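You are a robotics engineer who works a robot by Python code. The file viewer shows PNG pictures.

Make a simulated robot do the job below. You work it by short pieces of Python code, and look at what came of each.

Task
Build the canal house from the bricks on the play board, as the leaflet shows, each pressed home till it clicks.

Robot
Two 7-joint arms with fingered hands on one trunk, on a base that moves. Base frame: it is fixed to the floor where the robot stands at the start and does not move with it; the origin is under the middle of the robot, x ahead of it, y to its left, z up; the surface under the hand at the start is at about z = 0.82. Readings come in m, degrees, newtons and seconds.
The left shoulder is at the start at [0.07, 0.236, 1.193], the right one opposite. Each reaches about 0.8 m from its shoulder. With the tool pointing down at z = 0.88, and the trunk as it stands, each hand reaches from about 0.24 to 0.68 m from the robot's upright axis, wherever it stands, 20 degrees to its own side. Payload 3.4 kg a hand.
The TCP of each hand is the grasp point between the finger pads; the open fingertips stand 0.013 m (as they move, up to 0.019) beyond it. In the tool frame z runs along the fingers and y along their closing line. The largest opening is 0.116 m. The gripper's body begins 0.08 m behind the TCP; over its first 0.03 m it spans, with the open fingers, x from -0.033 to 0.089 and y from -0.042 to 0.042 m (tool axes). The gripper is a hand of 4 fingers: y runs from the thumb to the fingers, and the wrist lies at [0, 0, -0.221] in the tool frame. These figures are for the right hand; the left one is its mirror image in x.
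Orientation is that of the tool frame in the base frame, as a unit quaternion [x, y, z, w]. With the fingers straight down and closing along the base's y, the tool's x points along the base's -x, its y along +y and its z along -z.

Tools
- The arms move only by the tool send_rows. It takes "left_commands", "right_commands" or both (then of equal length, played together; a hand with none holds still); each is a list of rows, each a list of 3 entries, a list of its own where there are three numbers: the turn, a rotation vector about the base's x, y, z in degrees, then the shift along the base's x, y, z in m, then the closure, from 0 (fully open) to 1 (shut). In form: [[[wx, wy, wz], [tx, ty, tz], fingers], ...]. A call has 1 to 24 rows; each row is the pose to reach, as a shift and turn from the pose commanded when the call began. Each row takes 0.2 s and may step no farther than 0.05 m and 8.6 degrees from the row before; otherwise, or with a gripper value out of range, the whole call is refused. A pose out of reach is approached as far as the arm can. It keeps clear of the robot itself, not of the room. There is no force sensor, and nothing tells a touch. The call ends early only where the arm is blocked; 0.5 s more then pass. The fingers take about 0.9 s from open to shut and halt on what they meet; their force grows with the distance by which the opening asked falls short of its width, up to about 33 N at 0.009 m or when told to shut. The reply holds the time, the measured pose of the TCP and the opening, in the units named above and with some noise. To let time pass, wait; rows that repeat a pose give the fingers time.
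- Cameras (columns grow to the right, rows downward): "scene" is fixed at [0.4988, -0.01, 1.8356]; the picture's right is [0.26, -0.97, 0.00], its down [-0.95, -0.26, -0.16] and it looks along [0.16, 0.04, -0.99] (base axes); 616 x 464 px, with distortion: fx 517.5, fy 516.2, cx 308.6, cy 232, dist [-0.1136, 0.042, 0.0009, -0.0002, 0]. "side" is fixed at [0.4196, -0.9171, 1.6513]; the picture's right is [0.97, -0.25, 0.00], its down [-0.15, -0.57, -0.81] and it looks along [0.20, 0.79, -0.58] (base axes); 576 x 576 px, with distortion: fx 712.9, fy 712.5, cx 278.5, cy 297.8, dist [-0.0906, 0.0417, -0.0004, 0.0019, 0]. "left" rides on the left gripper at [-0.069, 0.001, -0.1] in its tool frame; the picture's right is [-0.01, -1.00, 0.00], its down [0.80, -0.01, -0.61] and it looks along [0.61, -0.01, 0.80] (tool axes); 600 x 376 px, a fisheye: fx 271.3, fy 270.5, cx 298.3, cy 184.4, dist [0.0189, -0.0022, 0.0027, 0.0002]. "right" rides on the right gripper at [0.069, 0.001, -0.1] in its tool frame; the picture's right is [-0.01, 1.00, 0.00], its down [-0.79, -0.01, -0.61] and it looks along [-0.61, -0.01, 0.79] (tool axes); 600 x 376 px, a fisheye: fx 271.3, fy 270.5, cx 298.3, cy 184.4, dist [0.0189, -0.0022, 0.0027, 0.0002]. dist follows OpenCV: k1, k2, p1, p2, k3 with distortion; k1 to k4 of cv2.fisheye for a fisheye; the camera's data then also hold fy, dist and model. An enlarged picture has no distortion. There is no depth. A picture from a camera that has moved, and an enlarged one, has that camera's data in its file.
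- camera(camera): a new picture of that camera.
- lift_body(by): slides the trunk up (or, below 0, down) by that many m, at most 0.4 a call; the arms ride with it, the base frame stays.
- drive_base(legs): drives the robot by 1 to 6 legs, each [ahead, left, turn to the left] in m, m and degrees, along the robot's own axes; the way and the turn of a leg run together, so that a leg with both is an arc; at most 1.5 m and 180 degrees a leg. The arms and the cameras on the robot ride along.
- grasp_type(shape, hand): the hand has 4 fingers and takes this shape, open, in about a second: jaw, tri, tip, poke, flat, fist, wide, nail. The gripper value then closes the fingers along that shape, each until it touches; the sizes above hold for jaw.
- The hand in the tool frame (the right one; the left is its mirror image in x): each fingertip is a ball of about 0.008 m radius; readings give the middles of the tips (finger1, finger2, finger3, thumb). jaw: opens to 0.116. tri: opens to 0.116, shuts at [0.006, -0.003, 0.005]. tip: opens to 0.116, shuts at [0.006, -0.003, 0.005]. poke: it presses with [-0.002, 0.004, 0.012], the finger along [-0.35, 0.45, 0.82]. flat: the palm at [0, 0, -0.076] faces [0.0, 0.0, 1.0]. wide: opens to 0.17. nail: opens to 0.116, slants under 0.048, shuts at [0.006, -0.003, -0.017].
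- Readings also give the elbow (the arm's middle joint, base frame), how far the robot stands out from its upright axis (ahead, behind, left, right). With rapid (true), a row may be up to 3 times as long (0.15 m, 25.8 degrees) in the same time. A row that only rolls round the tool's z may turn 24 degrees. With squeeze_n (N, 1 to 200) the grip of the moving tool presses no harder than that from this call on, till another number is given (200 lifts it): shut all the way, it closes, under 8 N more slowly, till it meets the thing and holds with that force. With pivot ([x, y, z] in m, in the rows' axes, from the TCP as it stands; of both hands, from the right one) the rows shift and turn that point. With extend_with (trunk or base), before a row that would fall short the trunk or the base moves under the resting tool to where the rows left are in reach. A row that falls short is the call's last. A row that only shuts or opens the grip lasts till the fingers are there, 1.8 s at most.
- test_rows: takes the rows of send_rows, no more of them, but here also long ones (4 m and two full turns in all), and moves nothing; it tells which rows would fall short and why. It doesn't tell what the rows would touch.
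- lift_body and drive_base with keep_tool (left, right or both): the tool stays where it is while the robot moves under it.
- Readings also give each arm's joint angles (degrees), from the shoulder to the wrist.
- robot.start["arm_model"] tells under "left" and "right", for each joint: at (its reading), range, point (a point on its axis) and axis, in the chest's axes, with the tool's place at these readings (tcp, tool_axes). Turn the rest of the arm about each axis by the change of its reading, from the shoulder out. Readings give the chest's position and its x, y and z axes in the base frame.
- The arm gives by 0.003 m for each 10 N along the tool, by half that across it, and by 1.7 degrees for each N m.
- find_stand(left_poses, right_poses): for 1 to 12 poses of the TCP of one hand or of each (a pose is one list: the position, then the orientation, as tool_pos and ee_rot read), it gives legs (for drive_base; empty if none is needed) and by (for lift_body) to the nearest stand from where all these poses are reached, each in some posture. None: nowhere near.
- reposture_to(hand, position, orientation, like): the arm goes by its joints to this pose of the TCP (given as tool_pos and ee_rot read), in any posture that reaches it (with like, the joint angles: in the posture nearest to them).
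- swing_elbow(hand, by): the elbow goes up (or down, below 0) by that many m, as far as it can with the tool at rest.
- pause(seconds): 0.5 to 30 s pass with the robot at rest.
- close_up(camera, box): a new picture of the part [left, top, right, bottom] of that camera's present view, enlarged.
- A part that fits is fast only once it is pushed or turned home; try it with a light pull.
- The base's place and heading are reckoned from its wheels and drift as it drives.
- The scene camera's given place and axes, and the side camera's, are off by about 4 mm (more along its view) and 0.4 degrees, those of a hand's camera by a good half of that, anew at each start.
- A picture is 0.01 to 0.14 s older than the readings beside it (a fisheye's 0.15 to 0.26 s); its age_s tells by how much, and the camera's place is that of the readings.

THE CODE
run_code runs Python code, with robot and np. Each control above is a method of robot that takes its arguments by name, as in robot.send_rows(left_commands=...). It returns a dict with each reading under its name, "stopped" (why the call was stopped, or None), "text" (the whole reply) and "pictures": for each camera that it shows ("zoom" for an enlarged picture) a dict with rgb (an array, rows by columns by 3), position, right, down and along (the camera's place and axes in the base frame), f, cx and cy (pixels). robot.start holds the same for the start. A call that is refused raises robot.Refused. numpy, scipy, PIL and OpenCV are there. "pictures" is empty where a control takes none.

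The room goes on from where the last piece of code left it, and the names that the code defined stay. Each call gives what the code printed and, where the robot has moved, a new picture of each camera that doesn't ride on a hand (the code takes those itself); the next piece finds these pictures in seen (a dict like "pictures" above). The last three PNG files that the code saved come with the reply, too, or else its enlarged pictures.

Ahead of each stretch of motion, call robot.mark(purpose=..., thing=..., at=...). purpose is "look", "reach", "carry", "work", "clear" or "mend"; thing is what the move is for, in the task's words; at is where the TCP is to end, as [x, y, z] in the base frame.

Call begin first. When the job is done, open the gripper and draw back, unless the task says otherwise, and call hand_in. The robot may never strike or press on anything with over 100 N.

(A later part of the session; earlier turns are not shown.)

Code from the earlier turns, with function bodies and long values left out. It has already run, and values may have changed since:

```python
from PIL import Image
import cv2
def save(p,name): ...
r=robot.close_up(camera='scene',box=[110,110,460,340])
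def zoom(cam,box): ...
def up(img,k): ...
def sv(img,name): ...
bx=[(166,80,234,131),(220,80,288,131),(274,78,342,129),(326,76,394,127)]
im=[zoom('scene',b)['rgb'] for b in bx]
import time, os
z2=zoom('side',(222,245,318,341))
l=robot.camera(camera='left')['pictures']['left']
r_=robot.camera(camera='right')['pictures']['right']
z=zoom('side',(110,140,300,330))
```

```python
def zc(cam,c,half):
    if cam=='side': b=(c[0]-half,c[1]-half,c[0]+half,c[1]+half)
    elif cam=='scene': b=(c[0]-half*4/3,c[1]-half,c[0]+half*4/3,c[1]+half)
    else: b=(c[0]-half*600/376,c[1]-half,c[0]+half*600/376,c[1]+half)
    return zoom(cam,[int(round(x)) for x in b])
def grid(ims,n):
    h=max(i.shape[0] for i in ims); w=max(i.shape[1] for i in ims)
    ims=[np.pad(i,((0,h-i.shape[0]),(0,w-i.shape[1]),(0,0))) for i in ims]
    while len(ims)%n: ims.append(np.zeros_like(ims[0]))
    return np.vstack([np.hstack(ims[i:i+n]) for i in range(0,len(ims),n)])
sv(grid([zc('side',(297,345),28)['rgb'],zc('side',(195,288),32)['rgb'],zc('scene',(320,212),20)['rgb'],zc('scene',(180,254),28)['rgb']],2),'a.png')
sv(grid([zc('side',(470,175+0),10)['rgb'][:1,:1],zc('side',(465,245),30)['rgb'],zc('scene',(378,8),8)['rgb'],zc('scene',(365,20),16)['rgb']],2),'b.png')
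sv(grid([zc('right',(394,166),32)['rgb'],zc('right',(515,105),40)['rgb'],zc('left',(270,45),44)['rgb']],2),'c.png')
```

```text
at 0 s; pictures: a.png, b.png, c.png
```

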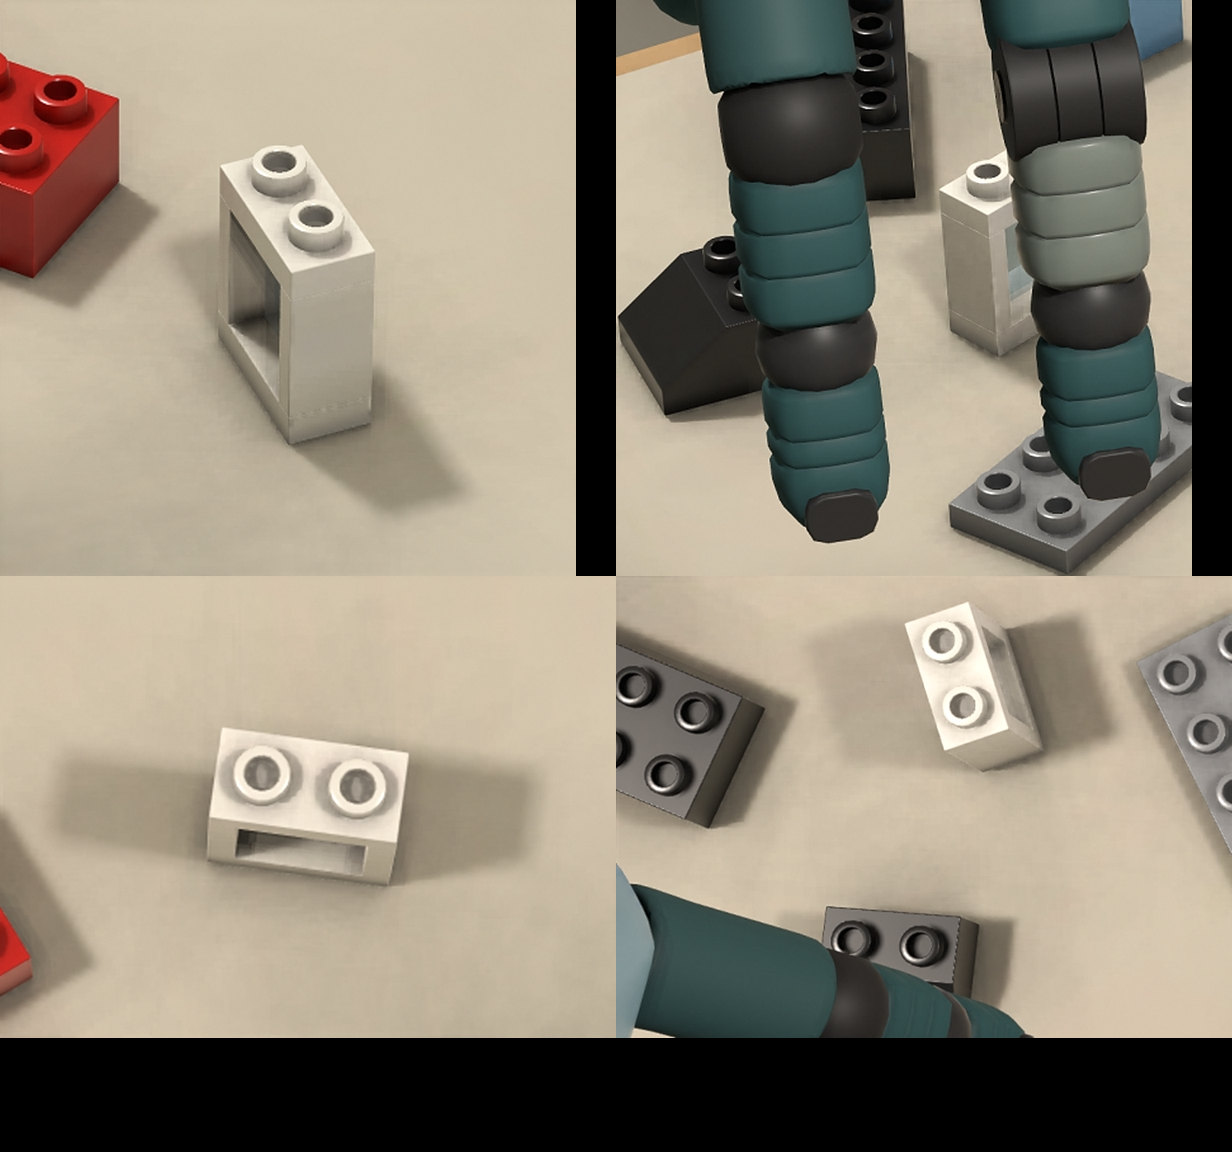

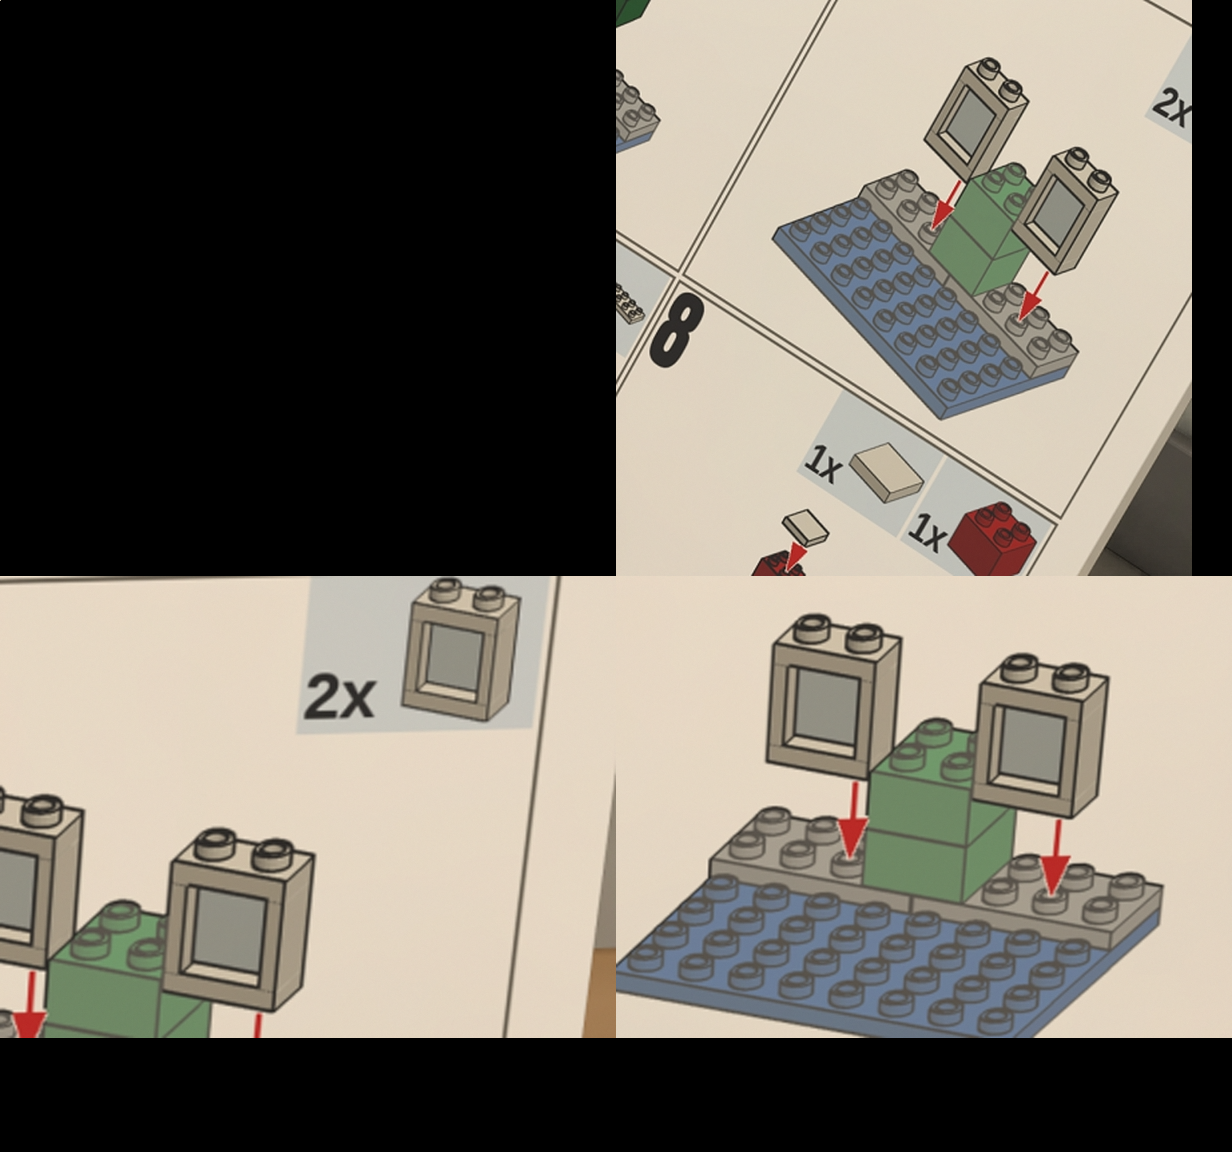

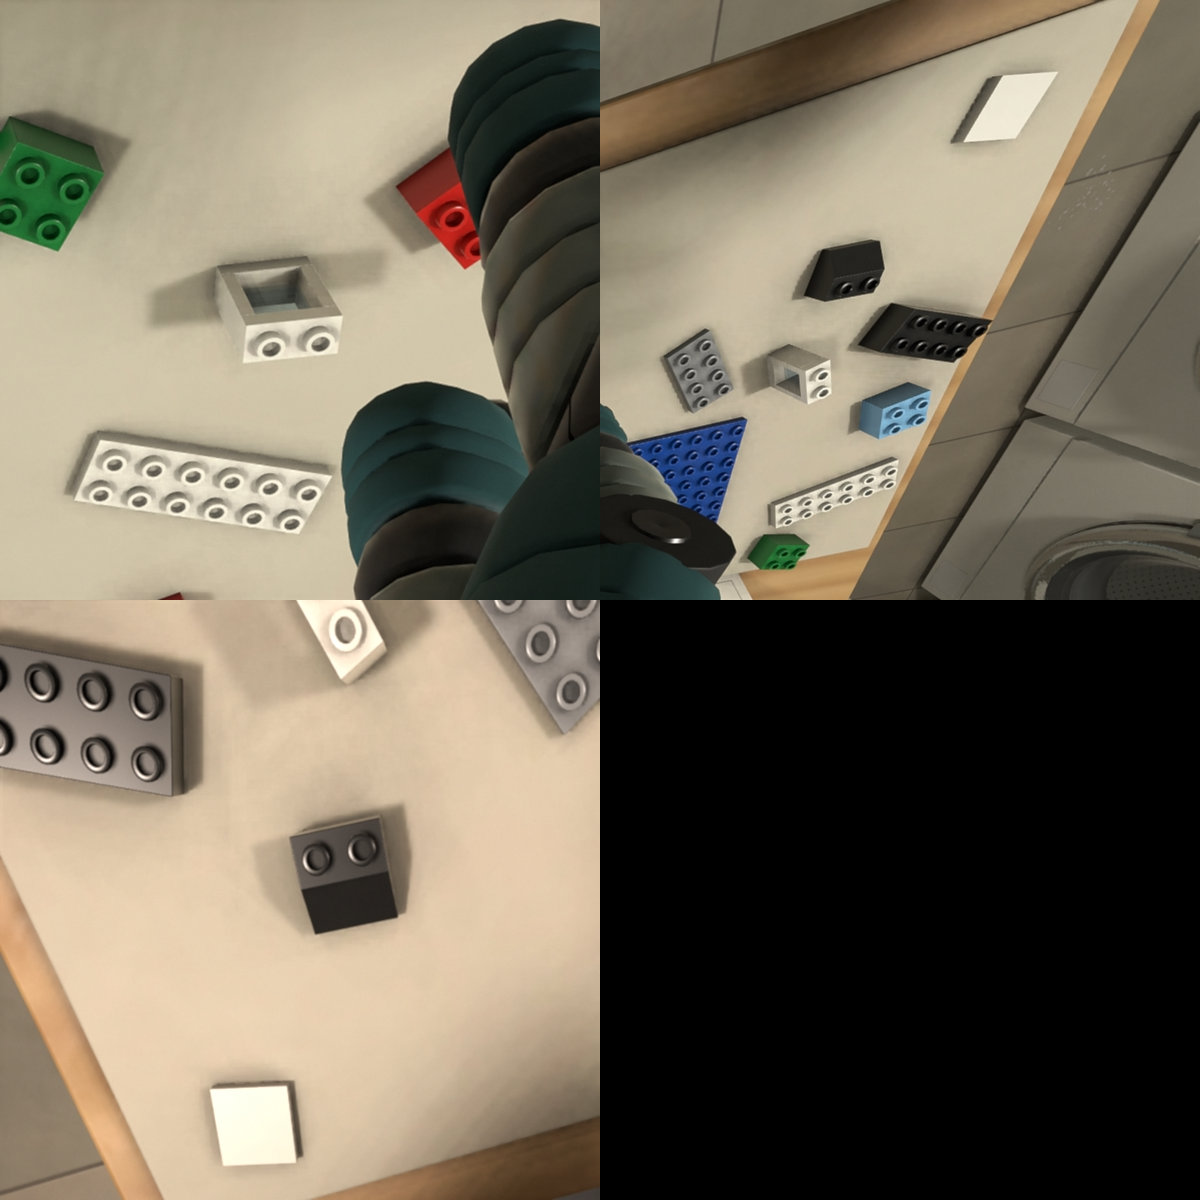

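```python
lib = r'''
import numpy as np, cv2
from PIL import Image
from scipy.spatial.transform import Rotation as Rot
from scipy.optimize import least_squares
from scipy.ndimage import map_coordinates, gaussian_filter1d
G=dict(P=0.016,gap=0.0002,Hp=0.0064,Rs=0.0048,Ri=0.0030,hs=0.0036,zb=0.82)
def T_(R=None,t=None):
    T=np.eye(4)
    if R is not None: T[:3,:3]=R
    if t is not None: T[:3,3]=t
    return T
def Rz(d): return Rot.from_euler('z',d,degrees=True).as_matrix()
def Rv(v): return Rot.from_rotvec(v).as_matrix()
def inv(T): return T_(T[:3,:3].T,-T[:3,:3].T@T[:3,3])
def ap(T,X): return np.asarray(X)@T[:3,:3].T+T[:3,3]
def yaw_of(T): return np.degrees(np.arctan2(T[1,0],T[0,0]))
def d6(x): return T_(Rv(x[3:6]),x[:3])
def fmt(T):
    e=Rot.from_matrix(T[:3,:3]).as_euler('ZYX',degrees=True)
    return 'xyz %8.2f %8.2f %8.2f  yaw %7.2f pitch %6.2f roll %6.2f'%(*(T[:3,3]*1000),*e)
# part: nx,ny studs, h plates, kind ; origin bottom centre
class Part:
    def __init__(s,name,nx,ny,h,kind='brick',T=None):
        s.name,s.nx,s.ny,s.h,s.kind,s.T=name,nx,ny,h,kind,T
    def dims(s): return s.nx*G['P']-G['gap'],s.ny*G['P']-G['gap'],s.h*G['Hp']
    def studs(s):
        if s.kind=='tile': return np.zeros((0,3))
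        L,W,H=s.dims()
        o=[[(i-(s.nx-1)/2)*G['P'],(j-(s.ny-1)/2)*G['P'],H] for i in range(s.nx) for j in range(s.ny) if not(s.kind=='slope' and i==1)]
        return np.array(o)
    def segs(s):
        L,W,H=s.dims(); a,b=L/2,W/2; E=[]
        if s.kind=='slope':
            hl=G.get('lip',0.0064)
            prof=[(-a,0),(a,0),(a,hl),(0,H),(-a,H)]
            for k in range(5):
                p,q=prof[k],prof[(k+1)%5]
                tag='bot' if k==0 else 'top'
                for y in(-b,b): E.append(([p[0],y,p[1]],[q[0],y,q[1]],tag))
                E.append(([p[0],-b,p[1]],[p[0],b,p[1]],'bot' if p[1]==0 else 'top'))
            return E
        c=[(-a,-b),(a,-b),(a,b),(-a,b)]
        for k in range(4):
            p,q=c[k],c[(k+1)%4]
            E+= [([*p,H],[*q,H],'top'),([*p,0],[*q,0],'bot'),([*p,0],[*p,H],'ver')]
        return E
    def samples(s,step=0.0015,nc=20,studs=True):
        X=[];D=[];K=[]
        for p,q,tag in s.segs():
            p,q=np.array(p),np.array(q); Ln=np.linalg.norm(q-p)
            n=max(2,int(round(Ln/step)))
            t=(np.arange(n)+.5)/n*0.9+0.05
            X.append(p+t[:,None]*(q-p)); D.append(np.tile((q-p)/Ln,(n,1))); K+=[tag]*n
        if studs:
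            a=(np.arange(nc)+.5)/nc*2*np.pi
            for c in s.studs():
                for r,tag in((G['Rs'],'so'),(G['Ri'],'si')):
                    X.append(c+np.c_[r*np.cos(a),r*np.sin(a),np.full(nc,G['hs'])]); D.append(np.c_[-np.sin(a),np.cos(a),0*a]); K+=[tag]*nc
        return np.vstack(X),np.vstack(D),np.array(K)
    def hides(s,X,C,T=None,eps=0.00015):
        Ti=inv(s.T if T is None else T); X=ap(Ti,X); C=ap(Ti,C); d=C-X
        L,W,H=s.dims()
        pl=[([1,0,0],L/2),([-1,0,0],L/2),([0,1,0],W/2),([0,-1,0],W/2),([0,0,1],H),([0,0,-1],0)]
        if s.kind=='slope':
            n=np.array([H-G.get('lip',0.0064),0,L/2]); n/=np.linalg.norm(n); pl.append((n,n[2]*H))
        t0=np.zeros(len(X)); t1=np.ones(len(X))
        for n,o in pl:
            n=np.array(n,float); den=d@n; num=o-eps-X@n
            t=num/np.where(abs(den)<1e-12,1e-12,den)
            t1=np.where(den>=0,np.minimum(t1,t),t1); t0=np.where(den<0,np.maximum(t0,t),t0)
        hid=t0<t1
        dz=np.where(abs(d[:,2])<1e-9,1e-9,d[:,2])
        ta=np.clip((H-X[:,2])/dz,0,1); tb=np.clip((H+G['hs']-eps-X[:,2])/dz,0,1)
        lo,hi=np.minimum(ta,tb),np.maximum(ta,tb); dd=(d[:,:2]**2).sum(1)+1e-12
        for c in s.studs():
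            t=np.clip(((c[:2]-X[:,:2])*d[:,:2]).sum(1)/dd,lo,hi)
            hid|=(hi>lo)&(np.linalg.norm(X[:,:2]+t[:,None]*d[:,:2]-c[:2],axis=1)<G['Rs']+0.0002)
        return hid
class View:
    def __init__(s,p,cam,base=None):
        s.cam=cam; s.rgb=p['rgb']; s.f,s.cx,s.cy=p['f'],p['cx'],p['cy']
        R=np.c_[p['right'],p['down'],p['along']]; U,_,V=np.linalg.svd(R); s.Tn=T_(U@V,p['position'])
        s.T=s.Tn.copy(); s.img=cv2.GaussianBlur(s.rgb.astype(np.float32),(0,0),0.7); s.img=np.sqrt(s.img+6)*16; s.mask=None
    def proj(s,X,T=None):
        T=s.T if T is None else T
        Y=(np.asarray(X)-T[:3,3])@T[:3,:3]
        return np.stack([s.f*Y[...,0]/Y[...,2]+s.cx,s.f*Y[...,1]/Y[...,2]+s.cy],-1)
    def ray(s,uv): return s.T[:3,:3]@np.array([(uv[0]-s.cx)/s.f,(uv[1]-s.cy)/s.f,1])
    def onz(s,uv,z):
        d=s.ray(uv); return s.T[:3,3]+d*(z-s.T[2,3])/d[2]
    def scale(s,X): return s.f/((np.asarray(X)-s.T[:3,3])@s.T[:3,2])
def caps_hide(X,C,caps):
    hid=np.zeros(len(X),bool); d=C-X; d/=np.linalg.norm(d,axis=1)[:,None]
    for c,r in caps:
        w=c-X; t=np.clip((w*d).sum(1),0,np.linalg.norm(C-X,axis=1)); hid|=np.linalg.norm(w-t[:,None]*d,axis=1)<r
    return hid
def visible(v,part,T,others=(),caps=(),tags=None,**kw):
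    X,D,K=part.samples(**kw); Xw=ap(T,X); C=v.T[:3,3]
    uv=v.proj(Xw); h,w=v.rgb.shape[:2]
    ok=(uv[:,0]>6)&(uv[:,0]<w-7)&(uv[:,1]>6)&(uv[:,1]<h-7)&((Xw-C)@v.T[:3,2]>0.01)
    if tags is not None: ok&=np.isin(K,tags)
    i=np.nonzero(ok)[0]
    if len(i)==0: return i,X,D,K
    hid=part.hides(Xw[i],C,T)
    for o in others:
        if o is part or o.T is None: continue
        if np.linalg.norm(o.T[:3,3]-T[:3,3])<0.3: hid|=o.hides(Xw[i],C,eps=0.00005)
    if len(caps): hid|=caps_hide(Xw[i],C,caps)
    if v.mask is not None: hid|=v.mask[uv[i,1].astype(int),uv[i,0].astype(int)]
    return i[~hid],X,D,K
def profiles(v,Xw,Dw,rng):
    uv=v.proj(Xw); t=v.proj(Xw+Dw*1e-4)-uv; t/=np.linalg.norm(t,axis=1)[:,None]+1e-12; n=np.c_[-t[:,1],t[:,0]]
    o=np.arange(-rng-1,rng+1.01,0.5); acc=0
    for a in(-1.2,0,1.2):
        q=(uv[:,None]+a*t[:,None]+o[None,:,None]*n[:,None]).astype(np.float32)
        acc=acc+cv2.remap(v.img,q[...,0],q[...,1],cv2.INTER_LINEAR,borderMode=cv2.BORDER_REPLICATE)
    g=np.linalg.norm(acc[:,2:]-acc[:,:-2],axis=2)/3
    return uv,n,o[1:-1],g
def match(v,part,T,rng_m,others=(),caps=(),tags=None,thr=3.5,**kw):
    i,X,D,K=visible(v,part,T,others,caps,tags,**kw)
    if len(i)<3: return None
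    rng=max(2.0,np.ceil(rng_m*v.scale(T[:3,3])))
    uv,n,o,g=profiles(v,ap(T,X[i]),D[i]@T[:3,:3].T,rng)
    pk=np.zeros_like(g,bool); pk[:,1:-1]=(g[:,1:-1]>=g[:,:-2])&(g[:,1:-1]>g[:,2:])
    sc=np.where(pk,g*np.exp(-0.5*(o/(0.7*rng))**2),0); k=np.clip(sc.argmax(1),1,len(o)-2); r=np.arange(len(i))
    a,b,c=g[r,k-1],g[r,k],g[r,k+1]; off=o[k]+0.5*np.clip(0.5*(a-c)/np.minimum(a-2*b+c,-1e-6),-.5,.5)
    ok=(sc[r,k]>0)&(b>thr)
    return dict(v=v,part=part,i=i[ok],X=X[i[ok]],K=K[i[ok]],uv=(uv+off[:,None]*n)[ok],n=n[ok],w=np.sqrt(np.clip(b[ok]/15,0,1)),nvis=len(i))
def resid(m,T,Tc=None,X=None):
    return ((m['v'].proj(ap(T,m['X'] if X is None else X),Tc)-m['uv'])*m['n']).sum(1)*m['w']
def gradimg(v,sig):
    key=round(sig,1)
    if not hasattr(v,'_g'): v._g={}
    if key not in v._g:
        gx=cv2.Sobel(v.img,cv2.CV_32F,1,0)/8; gy=cv2.Sobel(v.img,cv2.CV_32F,0,1)/8
        J=np.dstack([(gx*gx).sum(2),(gx*gy).sum(2),(gy*gy).sum(2)]); m=np.sqrt(J[...,0]+J[...,2])+1e-6
        J=J/(m*m)[...,None]*(np.clip(m-2,0,14)/14)[...,None]
        v._g[key]=cv2.GaussianBlur(J,(0,0),max(key,0.5))
    return v._g[key]
def coarse(views,part,T,rxy=0.005,sxy=0.001,ryaw=10,syaw=2.5,others=(),caps=(),tags=None,rz=0):
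    best=(-1e9,T); g=np.arange(-rxy,rxy+1e-9,sxy); gz=np.arange(-rz,rz+1e-9,sxy) if rz else [0]
    S=np.array([[a,b,c] for a in g for b in g for c in gz])@T[:3,:3].T
    vis=[visible(v,part,T,others,caps,tags,step=0.002,nc=12) for v in views]
    for y in np.arange(-ryaw,ryaw+1e-9,syaw):
        Ty=T@T_(Rz(y)); tot=np.zeros(len(S))
        for v,(i,X,D,K) in zip(views,vis):
            if len(i)<3: continue
            Xw=ap(Ty,X[i]); uv=v.proj(Xw); t=v.proj(Xw+D[i]@Ty[:3,:3].T*1e-4)-uv; t/=np.linalg.norm(t,axis=1)[:,None]
            q=v.proj(Xw[None]+S[:,None]).astype(np.float32)
            J=cv2.remap(gradimg(v,0.5*sxy*v.scale(T[:3,3])),q[...,0],q[...,1],cv2.INTER_LINEAR)
            nx,ny=-t[:,1],t[:,0]
            tot+=(J[...,0]*(nx*nx-.4)+2*J[...,1]*nx*ny+J[...,2]*(ny*ny-.4)).sum(1)
        k=tot.argmax()
        if tot[k]>best[0]: Tb=Ty.copy(); Tb[:3,3]+=S[k]; best=(tot[k],Tb)
    return best[1]
def fit(views,part,T,dof=(0,1,5),others=(),caps=(),tags=None,rngs=(0.0012,0.0008,0.0005,0.0004),prior=None,info=False):
    dof=list(dof)
    for rg in rngs:
        ms=[m for m in(match(v,part,T,rg,others,caps,tags) for v in views) if m is not None]
        def mk(x):
            z=np.zeros(6); z[dof]=x; return T@d6(z*[1e-3,1e-3,1e-3,.01,.01,.01])
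        def f(x):
            Tx=mk(x); r=[resid(m,Tx) for m in ms]
            return np.concatenate(r+[x*0.01])
        s=least_squares(f,np.zeros(len(dof)),loss='cauchy',f_scale=max(0.5,rg*1000)); T=mk(s.x)
    r=s.fun; st=dict(n=sum(len(m['i']) for m in ms),nvis=sum(m['nvis'] for m in ms),med=float(np.median(abs(r))))
    return (T,st,ms) if info else T
def draw(v,items,others=(),caps=(),k=1,col=(255,0,255),img=None):
    img=cv2.resize(v.rgb,None,fx=k,fy=k,interpolation=cv2.INTER_CUBIC) if img is None else img
    for part,T in items:
        i,X,D,K=visible(v,part,T,others,caps,step=0.001,nc=16)
        for u in v.proj(ap(T,X[i])):
            cv2.circle(img,(int(((u[0]+.5)*k-.5)*16),int(((u[1]+.5)*k-.5)*16)),10,col,-1,cv2.LINE_AA,4)
    return img
def rawproj(p,X):
    R=np.c_[p['right'],p['down'],p['along']]; Y=(np.atleast_2d(X)-p['position'])@R; d=p['dist']
    if p['model']=='fisheye':
        r=np.hypot(Y[:,0],Y[:,1])+1e-12; th=np.arctan2(r,Y[:,2]); td=th*(1+d[0]*th**2+d[1]*th**4+d[2]*th**6+d[3]*th**8)
        x,y=Y[:,0]*td/r,Y[:,1]*td/r
    else:
        a,b=Y[:,0]/Y[:,2],Y[:,1]/Y[:,2]; r2=a*a+b*b; k=1+d[0]*r2+d[1]*r2*r2
        x=a*k+2*d[2]*a*b+d[3]*(r2+2*a*a); y=b*k+d[2]*(r2+2*b*b)+2*d[3]*a*b
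    return np.c_[p['f']*x+p['cx'],p['fy']*y+p['cy']]
'''
open('lib.py','w').write(lib); exec(lib)
v0=View(zoom('scene',[110,110,460,340]),'scene')
spec={'base':(8,6,1,'brick',(201,168),(201,223),(202,115)),
'greenA':(2,2,3,'brick',(104,79),(92,63),(123,69)),'whiteA':(6,2,1,'brick',(73,131),(31,141),(116,120)),
'lblue':(2,2,3,'brick',(55,201),(41,189),(68,185)),'black':(4,2,3,'brick',(57,260),(30,250),(85,272)),
'winA':(2,1,6,'brick',(134,254),(130,241),(138,267)),'greyA':(4,2,1,'brick',(197,269),(186,244),(209,295)),
'slope':(2,2,3,'slope',(120,318),(121,305),(119,330)),'tile':(2,2,1,'tile',(59,390),(44,399),(72,404)),
'redA':(2,2,3,'brick',(272,101),(256,91),(284,85)),'red4':(4,2,3,'brick',(297,234),(271,247),(322,221)),
'winB':(2,1,6,'brick',(371,205),(357,204),(386,207)),'whiteB':(6,2,1,'brick',(395,135),(357,117),(433,152)),
'redB':(2,2,3,'brick',(416,64),(400,53),(427,48)),'orange':(2,2,1,'brick',(501,85),(495,67),(520,79)),
'red6':(6,2,3,'brick',(576,163),(579,122),(573,205)),'greenB':(2,2,3,'brick',(436,266),(431,247),(455,262)),
'greyB':(4,2,1,'brick',(481,287),(481,259),(480,315)),'yellow':(2,2,3,'brick',(581,342),(565,330),(594,325)),
'redC':(2,2,3,'brick',(424,382),(423,362),(444,383))}
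parts={}
for n,(nx,ny,h,kind,c,a,b) in spec.items():
    z=G['zb']+h*G['Hp']; C=v0.onz(c,z); d=v0.onz(b,z)-v0.onz(a,z); C[2]=G['zb']
    parts[n]=Part(n,nx,ny,h,kind,T_(Rz(np.degrees(np.arctan2(d[1],d[0]))),C))
P0=robot.start['pictures']
def fixview(cam,X,half=None):
    c=rawproj(P0[cam],X)[0]
    if half is None: half=48 if cam=='side' else 39
    return View(zc(cam,c,half),cam)
V0={}
for n,p in parts.items():
    V0[n]={c:fixview(c,p.T[:3,3]+[0,0,.01]) for c in('scene','side')}
    p.T=coarse([V0[n]['scene']],p,p.T)
    p.T,st,_=fit([V0[n]['scene']],p,p.T,info=True); print(n.ljust(8),fmt(p.T),st)
sv(draw(v0,[(p,p.T) for p in parts.values()],k=2),'a.png')
sv(grid([draw(V0[n][c],[(p,p.T) for p in parts.values()]) for n in('base','winB') for c in('scene','side')],2),'b.png')
rd=[robot.camera(camera='right')['pictures']['right'] for i in range(5)]
for r in rd: print(r['position'],r['along'])
print(robot.camera(camera='right').keys())
```

```text
base     xyz   698.76   223.50   820.00  yaw   15.86 pitch   0.00 roll   0.00 {'n': 2097, 'nvis': 2379, 'med': 0.8864319775967756}
greenA   xyz   769.12   362.33   820.00  yaw  -90.03 pitch   0.00 roll   0.00 {'n': 324, 'nvis': 325, 'med': 0.3331147520662609}
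whiteA   xyz   702.61   380.95   820.00  yaw  -59.11 pitch   0.00 roll   0.00 {'n': 708, 'nvis': 747, 'med': 0.5523733018299142}
lblue    xyz   615.31   370.98   820.00  yaw  -60.20 pitch   0.00 roll   0.00 {'n': 294, 'nvis': 325, 'med': 0.3635596602007317}
black    xyz   550.86   347.37   820.00  yaw  -97.45 pitch   0.00 roll   0.00 {'n': 499, 'nvis': 511, 'med': 0.5535094200005952}
winA     xyz   579.17   260.40   820.00  yaw -145.92 pitch   0.00 roll   0.00 {'n': 239, 'nvis': 254, 'med': 0.3074768543047813}
greyA    xyz   583.47   194.53   820.00  yaw -137.30 pitch   0.00 roll   0.00 {'n': 521, 'nvis': 525, 'med': 0.6468703188894616}
slope    xyz   507.38   260.45   820.00  yaw -169.66 pitch   0.00 roll   0.00 {'n': 163, 'nvis': 257, 'med': 0.35236455871453376}
tile     xyz   416.29   303.45   820.00  yaw  -87.09 pitch   0.00 roll   0.00 {'n': 74, 'nvis': 139, 'med': 0.07817269197597117}
redA     xyz   795.68   163.53   820.00  yaw  -58.63 pitch   0.00 roll   0.00 {'n': 310, 'nvis': 310, 'med': 0.29556104644239933}
red4     xyz   650.59    94.02   820.00  yaw  -43.92 pitch   0.00 roll   0.00 {'n': 539, 'nvis': 552, 'med': 0.38608196623577196}
winB     xyz   700.38    21.14   820.00  yaw  -82.99 pitch   0.00 roll   0.00 {'n': 234, 'nvis': 234, 'med': 0.3983053678230546}
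whiteB   xyz   794.87    15.82   820.00  yaw -101.25 pitch   0.00 roll   0.00 {'n': 663, 'nvis': 748, 'med': 0.5042142553427076}
redB     xyz   881.12    13.70   820.00  yaw  -61.32 pitch   0.00 roll   0.00 {'n': 322, 'nvis': 325, 'med': 0.26615928696081725}
orange   xyz   886.70   -90.25   820.00  yaw -108.49 pitch   0.00 roll   0.00 {'n': 296, 'nvis': 300, 'med': 0.31317888642181824}
red6     xyz   813.49  -194.04   820.00  yaw -171.71 pitch   0.00 roll   0.00 {'n': 757, 'nvis': 774, 'med': 0.525698760712348}
greenB   xyz   655.89   -67.13   820.00  yaw -111.35 pitch   0.00 roll   0.00 {'n': 303, 'nvis': 305, 'med': 0.38487493622596736}
greyB    xyz   648.68  -124.32   820.00  yaw -167.12 pitch   0.00 roll   0.00 {'n': 516, 'nvis': 525, 'med': 0.5714017142999095}
yellow   xyz   615.43  -244.06   820.00  yaw  -58.56 pitch   0.00 roll   0.00 {'n': 316, 'nvis': 327, 'med': 0.35560084162450173}
redC     xyz   527.22   -86.35   820.00  yaw -123.83 pitch   0.00 roll   0.00 {'n': 325, 'nvis': 326, 'med': 0.37284081425462756}
[ 0.4412 -0.1548  1.2448] [ 0.6059 -0.0061 -0.7955]
[ 0.4412 -0.1548  1.2448] [ 0.6059 -0.0061 -0.7955]
[ 0.4412 -0.1548  1.2448] [ 0.6059 -0.0061 -0.7955]
[ 0.4412 -0.1548  1.2448] [ 0.6059 -0.0061 -0.7955]
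[ 0.4412 -0.1548  1.2448] [ 0.6059 -0.0061 -0.7955]
dict_keys(['stopped', 'text', 'taken', 'pictures'])
at 0 s; pictures: a.png, b.png
```

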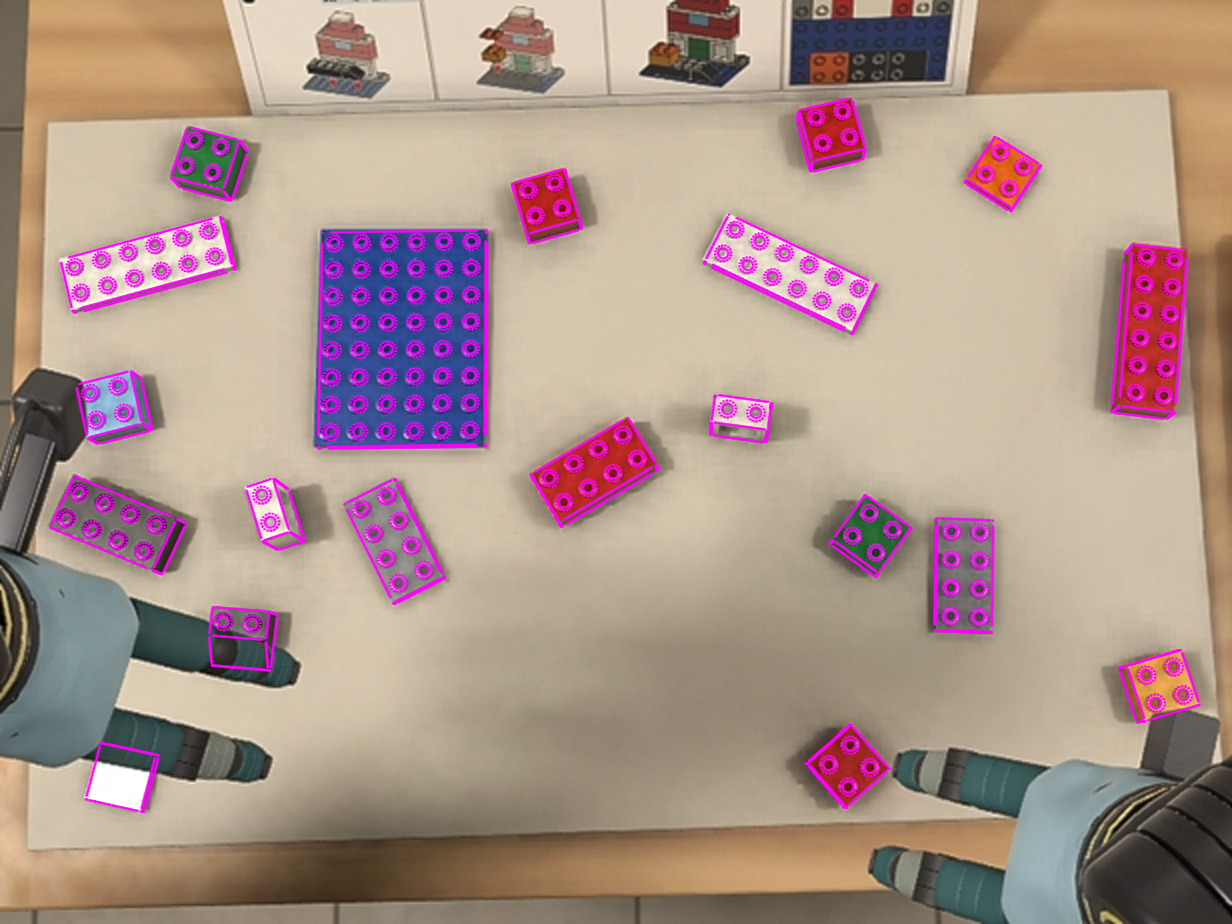

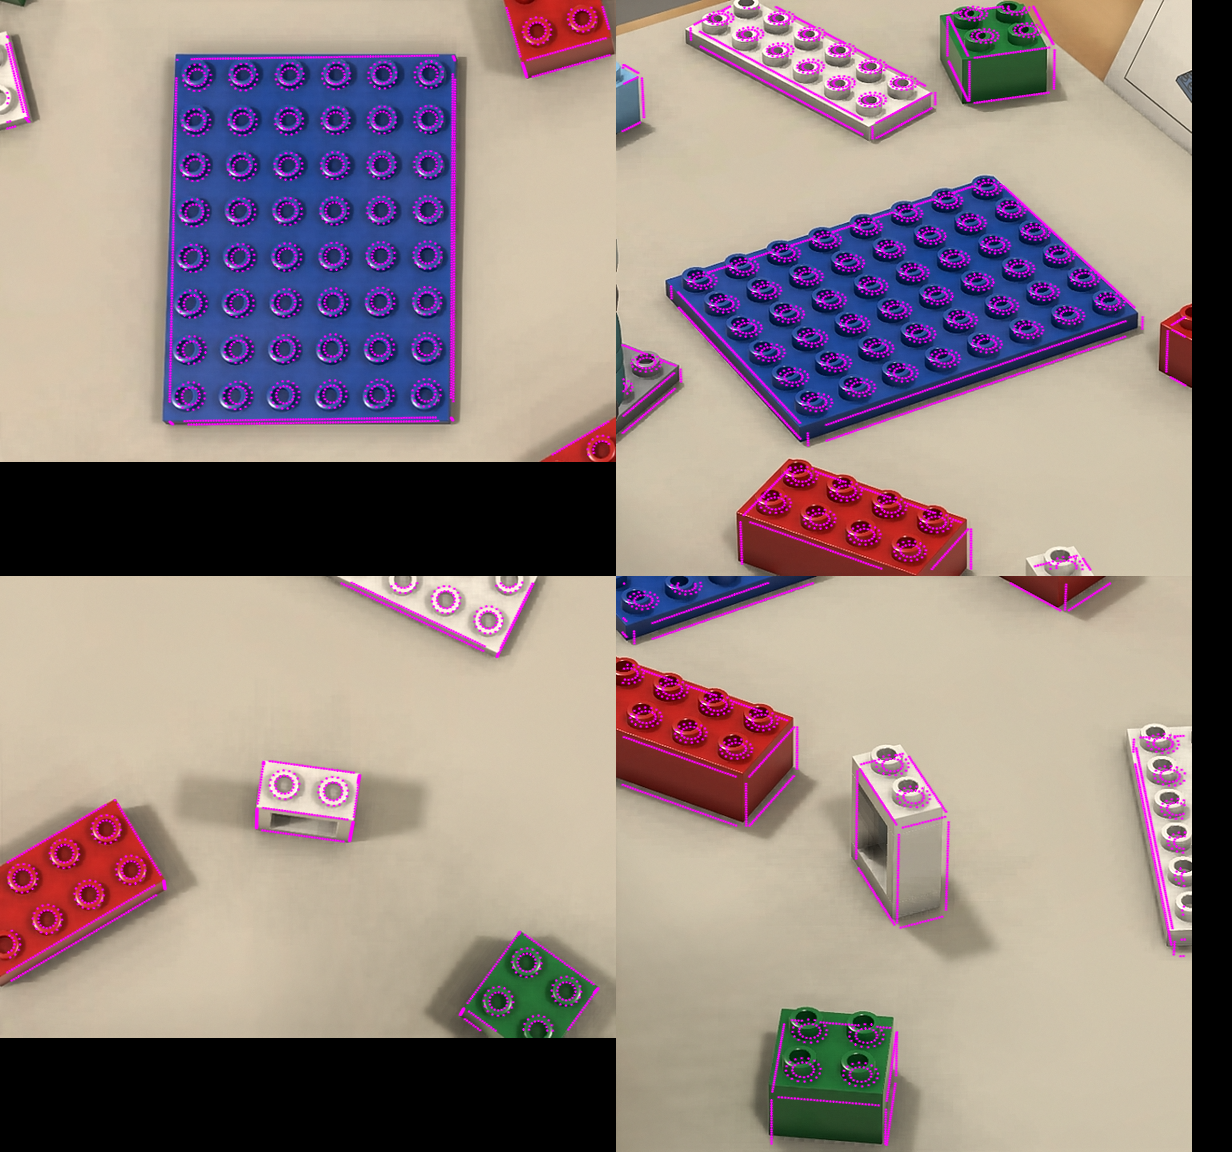

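```python
lib2=r'''
CAM={k:np.zeros(6) for k in('scene','side','left','right')}   # mount corrections
def TQ(p,q): return T_(Rot.from_quat(q).as_matrix(),p)
def camT(p):
    U,_,V=np.linalg.svd(np.c_[p['right'],p['down'],p['along']]); return T_(U@V,p['position'])
def handcaps(Tt,tips,side='right'):
    caps=[]
    for t in np.array(tips):
        root=np.array([np.sign(t[0])*0.019,np.sign(t[1])*0.03,-0.085]); mid=(root+t)/2+[0,np.sign(t[1])*0.014,0]
        for s in np.linspace(0,1,14):
            q=(1-s)**2*t+2*s*(1-s)*(2*mid-(root+t)/2)+s*s*root
            caps.append((ap(Tt,q),0.0105+0.004*s))
    for x in(-.015,.015):
        for y in(-.025,0,.025):
            for z in(-.098,-.12,-.15): caps.append((ap(Tt,[x,y,z]),0.026))
    return caps
'''
open('lib2.py','w').write(lib2); exec(lib2)
S0=robot.start
caps0=sum([handcaps(TQ(S0[h+'_tool_pos'],S0[h+'_ee_rot']),S0[h+'_fingertips']) for h in('left','right')],[])
for n,p in parts.items():
    for c in('left','right'):
        uv=rawproj(P0[c],p.T[:3,3]+[0,0,.01])[0]
        hf=max(31,int(0.5*max(p.nx,p.ny)*0.016*1.3*271/np.linalg.norm(p.T[:3,3]-P0[c]['position'])))
        if 40<uv[0]<560 and 10<uv[1]<300:
            b=[int(uv[0]-hf),int(max(0,uv[1]-hf)),int(uv[0]+hf),int(max(0,uv[1]-hf))+2*hf]
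            V0[n][c]=View(zoom(c,b),c)
M0={}; L0={}
for n,p in parts.items():
    for c,v in V0[n].items():
        i,X,D,K=visible(v,p,p.T,parts.values(),caps0)
        if len(i)<70: continue
        T=coarse([v],p,p.T,rxy=0.012,ryaw=0,others=parts.values(),caps=caps0)
        T,st,ms=fit([v],p,T,dof=(0,1,2,5) if p.nx>3 else (0,1,5),others=parts.values(),caps=caps0,info=True)
        print(n.ljust(7),c.ljust(6),np.round((T[:3,3]-p.T[:3,3])*1000,1),round(yaw_of(T)-yaw_of(p.T),2),st)
        L0[n,c]=T; M0[n,c]=ms[0]
```

```text
base    scene  [-3.  -2.9 16. ] -0.8 {'n': 2357, 'nvis': 2379, 'med': 0.3407502869028142}
base    side   [-2.9 -4.3  5.3] -0.52 {'n': 2311, 'nvis': 2339, 'med': 0.4423885305441213}
base    right  [ 6.3 -4.1  3.8] -1.3 {'n': 162, 'nvis': 163, 'med': 0.5177356769139942}
greenA  scene  [ 0. -0.  0.] -0.0 {'n': 324, 'nvis': 325, 'med': 0.33213967964833985}
greenA  side   [-2.5  0.8  0. ] 0.38 {'n': 310, 'nvis': 311, 'med': 0.44606408141473725}
whiteA  scene  [-2.9 -6.1 15.3] 0.05 {'n': 746, 'nvis': 747, 'med': 0.3243329881840216}
whiteA  side   [-3.9 -9.   5.7] 0.5 {'n': 704, 'nvis': 717, 'med': 0.39036127870944326}
whiteA  right  [ 5.5 -9.3  5.9] -0.04 {'n': 571, 'nvis': 587, 'med': 0.5379472534298336}
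lblue   scene  [ 0. -0.  0.] -0.0 {'n': 293, 'nvis': 325, 'med': 0.36104463704377765}
lblue   right  [ 9.1 -1.6  0. ] -0.25 {'n': 308, 'nvis': 312, 'med': 0.4868329921702817}
black   scene  [ 0.5  2.3 -6.7] -0.13 {'n': 334, 'nvis': 344, 'med': 0.3795185517867249}
black   left   [ 7.8 -5.6 -1.1] -0.2 {'n': 392, 'nvis': 474, 'med': 0.6700133556669668}
black   right  [ 8.8 -3.3  2.2] -0.22 {'n': 516, 'nvis': 539, 'med': 0.3962096783568462}
winA    scene  [0. 0. 0.] 0.0 {'n': 239, 'nvis': 254, 'med': 0.29956806442522}
winA    side   [-0.3  0.7  0. ] -0.69 {'n': 146, 'nvis': 154, 'med': 0.34961560805273384}
winA    right  [ 9.  -0.9  0. ] 0.0 {'n': 241, 'nvis': 251, 'med': 0.46693085363376086}
greyA   scene  [-1.1 -2.8 14. ] -0.03 {'n': 522, 'nvis': 525, 'med': 0.32924522623878927}
greyA   side   [-0.6 -2.2  3. ] -0.01 {'n': 230, 'nvis': 242, 'med': 0.45306142088711365}
greyA   right  [ 7.2 -5.4  5.3] -0.2 {'n': 506, 'nvis': 519, 'med': 0.44549208657496336}
slope   side   [0.1 0.4 0. ] 0.6 {'n': 170, 'nvis': 196, 'med': 0.287645674870807}
slope   left   [ 7.2 -6.1  0. ] 0.27 {'n': 266, 'nvis': 266, 'med': 0.681759660879574}
slope   right  [ 8.8 -1.1  0. ] 0.34 {'n': 245, 'nvis': 253, 'med': 0.2943378500861673}
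tile    side   [ 1.2 -1.   0. ] -0.01 {'n': 139, 'nvis': 140, 'med': 0.19347564994580047}
tile    left   [ 6.9 -5.6  0. ] 0.08 {'n': 138, 'nvis': 138, 'med': 0.9652873463197439}
tile    right  [ 9.2 -1.6  0. ] -0.02 {'n': 141, 'nvis': 141, 'med': 0.2395819686314316}
redA    scene  [-0. -0.  0.] -0.0 {'n': 310, 'nvis': 310, 'med': 0.299552933816124}
redA    side   [-1.4  3.6  0. ] 0.42 {'n': 307, 'nvis': 312, 'med': 0.5016680897395563}
red4    scene  [-1.  -0.7  6.7] -0.03 {'n': 547, 'nvis': 552, 'med': 0.3271694432876996}
red4    side   [-1.5 -1.6  4.3] 0.39 {'n': 527, 'nvis': 535, 'med': 0.5599412964705088}
red4    right  [ 5.5 -4.2  6.2] -0.19 {'n': 132, 'nvis': 150, 'med': 0.19098786318380562}
winB    scene  [-0.  0.  0.] 0.01 {'n': 234, 'nvis': 234, 'med': 0.395962223428976}
winB    side   [-0.4  4.7  0. ] 0.36 {'n': 242, 'nvis': 249, 'med': 0.462352449952776}
winB    right  [ 8.6 -1.   0. ] 0.18 {'n': 213, 'nvis': 254, 'med': 0.3586809820487524}
whiteB  scene  [-3.7  0.  13. ] -0.1 {'n': 699, 'nvis': 748, 'med': 0.36960661409990553}
whiteB  side   [-1.6  2.9  2.2] 0.15 {'n': 723, 'nvis': 736, 'med': 0.3912256905836082}
whiteB  right  [ 2.4 -4.   7.4] -0.18 {'n': 714, 'nvis': 747, 'med': 0.7277549115958798}
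redB    scene  [-0. -0.  0.] -0.0 {'n': 322, 'nvis': 325, 'med': 0.2712966242269185}
redB    side   [-0.8  5.3  0. ] 0.6 {'n': 313, 'nvis': 317, 'med': 0.5099913236885337}
redB    right  [ 9.2 -1.6  0. ] 0.11 {'n': 308, 'nvis': 316, 'med': 0.5129577947521364}
orange  scene  [-0. -0.  0.] -0.01 {'n': 297, 'nvis': 300, 'med': 0.3069344090585252}
orange  side   [-0.3  6.1  0. ] 0.26 {'n': 288, 'nvis': 290, 'med': 0.3601994889494847}
orange  right  [ 9.1 -2.1  0. ] -0.13 {'n': 287, 'nvis': 291, 'med': 0.562774416516467}
red6    scene  [-3.3  2.1 11.7] -0.14 {'n': 766, 'nvis': 774, 'med': 0.39624999456148624}
red6    side   [-2.   1.5  6. ] 0.01 {'n': 774, 'nvis': 774, 'med': 0.5578922250962175}
red6    right  [ 4.2 -1.3  5.3] -0.31 {'n': 737, 'nvis': 766, 'med': 0.4840667228183088}
greenB  scene  [0. 0. 0.] 0.0 {'n': 303, 'nvis': 305, 'med': 0.37472014134426684}
greenB  side   [0.5 5.4 0. ] 0.15 {'n': 317, 'nvis': 317, 'med': 0.3967371729135053}
greenB  right  [ 8.3 -1.1  0. ] 0.07 {'n': 318, 'nvis': 325, 'med': 0.5156786090434473}
greyB   scene  [-2.   1.3 12.6] 0.07 {'n': 504, 'nvis': 525, 'med': 0.3274086862624974}
greyB   side   [-1.  -0.7  6.4] 0.25 {'n': 510, 'nvis': 516, 'med': 0.5320548773756514}
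greyB   right  [ 5.5 -1.6  5.4] -0.13 {'n': 515, 'nvis': 525, 'med': 0.45767653149277604}
yellow  scene  [0. 0. 0.] -0.1 {'n': 303, 'nvis': 313, 'med': 0.3549310383616992}
yellow  side   [1.5 6.3 0. ] 0.01 {'n': 323, 'nvis': 325, 'med': 0.6472569940135847}
yellow  left   [ 8.2 -9.8  0. ] -0.02 {'n': 308, 'nvis': 315, 'med': 0.4382467625861884}
yellow  right  [ 8.  -1.4  0. ] -0.11 {'n': 312, 'nvis': 325, 'med': 0.5600779823034137}
redC    scene  [-0.  0.  0.] 0.0 {'n': 324, 'nvis': 326, 'med': 0.3818721076191792}
redC    side   [1.4 4.9 0. ] 0.16 {'n': 315, 'nvis': 319, 'med': 0.5259368094270809}
redC    left   [ 7.2 -8.7  0. ] 0.03 {'n': 309, 'nvis': 325, 'med': 0.7005483724636703}
redC    right  [ 8.4 -0.6  0. ] -0.41 {'n': 325, 'nvis': 325, 'med': 0.7113554565884296}
at 0 s; pictures: 102_zoom.png, 103_zoom.png, 104_zoom.png
```

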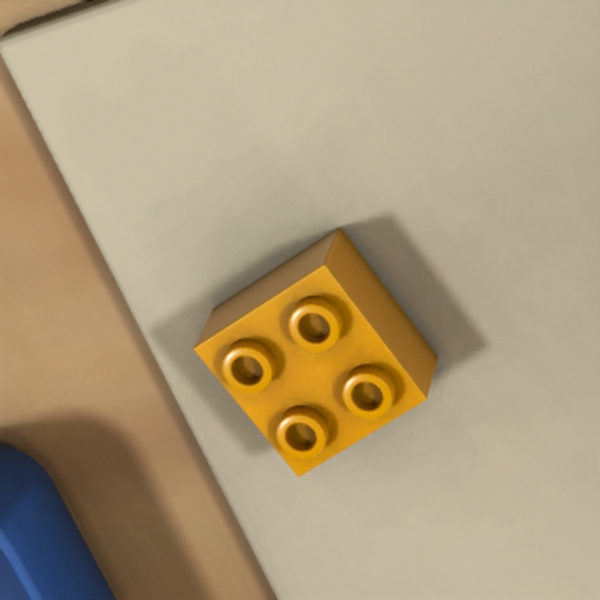

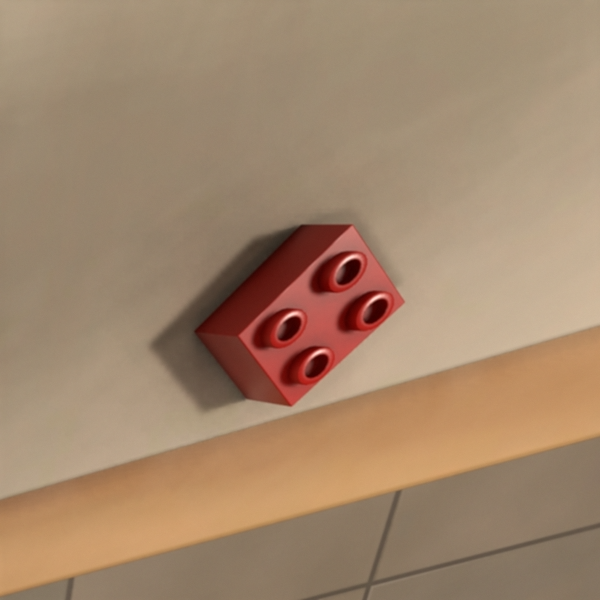

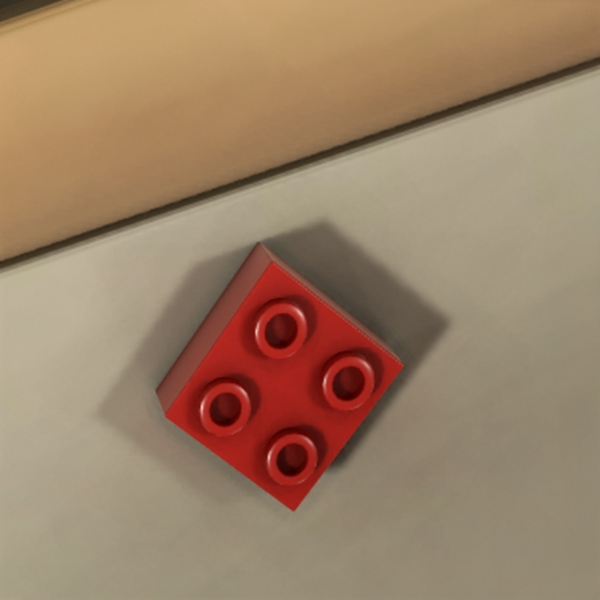

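```python
from scipy.sparse import lil_matrix
GK=['P','gap','Hp','Rs','Ri','hs','lip']; G.setdefault('lip',0.0064)
def dXdG(part):
    X0=part.samples()[0]; J=[]
    for k in GK:
        G[k]+=1e-9; J.append((part.samples()[0]-X0)/1e-9); G[k]-=1e-9
    return np.array(J)
def camfix(v,base,c): return base@d6(c)@inv(base)@v.Tn
B0={c:camT(P0[c]) for c in P0}
names=list(parts); cams=['scene','side','left','right']
sig={'scene':[.003,.003,.005,.005,.005,.005],'side':[.003,.003,.005,.005,.005,.005],'left':[.0015,.0015,.002,.003,.003,.003],'right':[.0015,.0015,.002,.003,.003,.003]}
def BA(M,fs):
    J={n:dXdG(parts[n]) for n in names}
    def unpack(x):
        g=x[:7]*1e-3; zb=G['zb']+x[7]*1e-3
        cc={c:CAM[c]+x[8+6*k:14+6*k]*1e-3 for k,c in enumerate(cams)}
        Ts={}
        for k,n in enumerate(names):
            y=x[32+3*k:35+3*k]; T=parts[n].T@d6(np.array([y[0]*1e-3,y[1]*1e-3,0,0,0,y[2]*.01])); T[2,3]=zb; Ts[n]=T
        return g,zb,cc,Ts
    def f(x):
        g,zb,cc,Ts=unpack(x); r=[]
        for (n,c),m in M.items():
            X=m['X']+np.tensordot(g,J[n][:,m['i']],1)
            e=resid(m,Ts[n],camfix(m['v'],B0[c],cc[c]),X)*np.where(np.isin(m['K'],['so','si']),0.5,1)
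            r.append(np.sign(e)*fs*np.sqrt(np.log1p((e/fs)**2)))
        return np.concatenate(r+[cc[c]/sig[c]*1.5 for c in cams])
    s=least_squares(f,np.zeros(32+3*len(names)),method='lm',max_nfev=1200)
    g,zb,cc,Ts=unpack(s.x)
    for k,d in zip(GK,g): G[k]+=d
    G['zb']=zb; CAM.update(cc)
    for n in names:
        parts[n].T=Ts[n]
        for c,v in V0[n].items(): v.T=camfix(v,B0[c],CAM[c])
    print({k:round(v*1000,3) for k,v in G.items()},np.median(abs(s.fun)))
t=time.time()
BA(M0,30)
for rg,fs in((0.0012,1.5),(0.0007,0.7),(0.0005,0.5)):
    M={}
    for (n,c) in M0:
        m=match(V0[n][c],parts[n],parts[n].T,rg,parts.values(),caps0)
        if m is not None: M[n,c]=m
    BA(M,fs)
for c in cams: print(c,np.round(CAM[c][:3]*1000,2),np.round(np.degrees(CAM[c][3:]),3))
for n,p in parts.items(): print(n.ljust(8),fmt(p.T),{c:round(float(np.median(abs(resid(M[n,c],p.T)))),2) for c in cams if (n,c) in M})
print(time.time()-t)
al=[(p,p.T) for p in parts.values()]
sv(grid([draw(V0[n][c],al,parts.values()) for n,c in(('base','scene'),('base','side'),('slope','left'),('redC','right'))],2),'a.png')
```

```text
{'P': np.float64(16.1), 'gap': np.float64(0.616), 'Hp': np.float64(6.38), 'Rs': np.float64(4.639), 'Ri': np.float64(2.926), 'hs': np.float64(4.115), 'zb': np.float64(824.373), 'lip': np.float64(6.854)} 0.1610245908291214
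{'P': np.float64(16.076), 'gap': np.float64(0.628), 'Hp': np.float64(6.349), 'Rs': np.float64(4.589), 'Ri': np.float64(2.925), 'hs': np.float64(4.11), 'zb': np.float64(826.368), 'lip': np.float64(6.829)} 0.16340375393231946
{'P': np.float64(16.058), 'gap': np.float64(0.609), 'Hp': np.float64(6.333), 'Rs': np.float64(4.613), 'Ri': np.float64(2.913), 'hs': np.float64(4.16), 'zb': np.float64(827.384), 'lip': np.float64(6.786)} 0.14418693317746772
{'P': np.float64(16.054), 'gap': np.float64(0.605), 'Hp': np.float64(6.331), 'Rs': np.float64(4.615), 'Ri': np.float64(2.91), 'hs': np.float64(4.168), 'zb': np.float64(827.66), 'lip': np.float64(6.779)} 0.13918159856460918
scene [-0.93 -1.7   6.69] [0.228 0.314 0.058]
side [ 2.52  0.58 -2.06] [0.136 0.224 0.222]
left [-0.14  0.46  1.73] [ 0.153 -0.053  0.042]
right [-0.1   0.6  -1.49] [-0.083  0.062 -0.005]
base     xyz   704.11   218.22   827.66  yaw   15.01 pitch   0.00 roll   0.00 {'scene': 0.17, 'side': 0.21, 'right': 0.35}
greenA   xyz   773.54   354.21   827.66  yaw  -90.06 pitch   0.00 roll   0.00 {'scene': 0.12, 'side': 0.16}
whiteA   xyz   708.13   372.30   827.66  yaw  -59.04 pitch   0.00 roll   0.00 {'scene': 0.12, 'side': 0.22, 'right': 0.3}
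lblue    xyz   621.80   362.83   827.66  yaw  -60.28 pitch   0.00 roll   0.00 {'scene': 0.14, 'right': 0.22}
black    xyz   558.42   339.98   827.66  yaw  -97.59 pitch   0.00 roll   0.00 {'scene': 0.42, 'left': 0.49, 'right': 0.38}
winA     xyz   585.97   254.04   827.66  yaw -145.85 pitch   0.00 roll   0.00 {'scene': 0.23, 'side': 0.27, 'right': 0.27}
greyA    xyz   590.25   188.94   827.66  yaw -137.42 pitch   0.00 roll   0.00 {'scene': 0.22, 'side': 0.19, 'right': 0.17}
slope    xyz   514.99   253.89   827.66  yaw -169.40 pitch   0.00 roll   0.00 {'side': 0.19, 'left': 0.46, 'right': 0.27}
tile     xyz   425.81   296.41   827.66  yaw  -87.22 pitch   0.00 roll   0.00 {'side': 0.28, 'left': 0.29, 'right': 0.41}
redA     xyz   799.62   158.37   827.66  yaw  -58.62 pitch   0.00 roll   0.00 {'scene': 0.16, 'side': 0.3}
red4     xyz   656.17    90.08   827.66  yaw  -43.95 pitch   0.00 roll   0.00 {'scene': 0.19, 'side': 0.2, 'right': 0.27}
winB     xyz   705.23    18.20   827.66  yaw  -82.90 pitch   0.00 roll   0.00 {'scene': 0.22, 'side': 0.25, 'right': 0.38}
whiteB   xyz   798.82    12.86   827.66  yaw -101.44 pitch   0.00 roll   0.00 {'scene': 0.14, 'side': 0.2, 'right': 0.23}
redB     xyz   884.13    10.30   827.66  yaw  -61.31 pitch   0.00 roll   0.00 {'scene': 0.17, 'side': 0.2, 'right': 0.29}
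orange   xyz   889.63   -92.53   827.66  yaw -108.58 pitch   0.00 roll   0.00 {'scene': 0.23, 'side': 0.26, 'right': 0.27}
red6     xyz   817.33  -194.79   827.66  yaw -172.01 pitch   0.00 roll   0.00 {'scene': 0.19, 'side': 0.18, 'right': 0.27}
greenB   xyz   661.24   -69.06   827.66  yaw -111.42 pitch   0.00 roll   0.00 {'scene': 0.18, 'side': 0.17, 'right': 0.18}
greyB    xyz   653.97  -125.60   827.66  yaw -167.20 pitch   0.00 roll   0.00 {'scene': 0.26, 'side': 0.28, 'right': 0.19}
yellow   xyz   621.03  -243.76   827.66  yaw  -58.75 pitch   0.00 roll   0.00 {'scene': 0.18, 'side': 0.19, 'left': 0.51, 'right': 0.25}
redC     xyz   534.21   -87.72   827.66  yaw -123.95 pitch   0.00 roll   0.00 {'scene': 0.3, 'side': 0.23, 'left': 0.31, 'right': 0.4}
110.09073281288147
at 0 s; pictures: a.png
```

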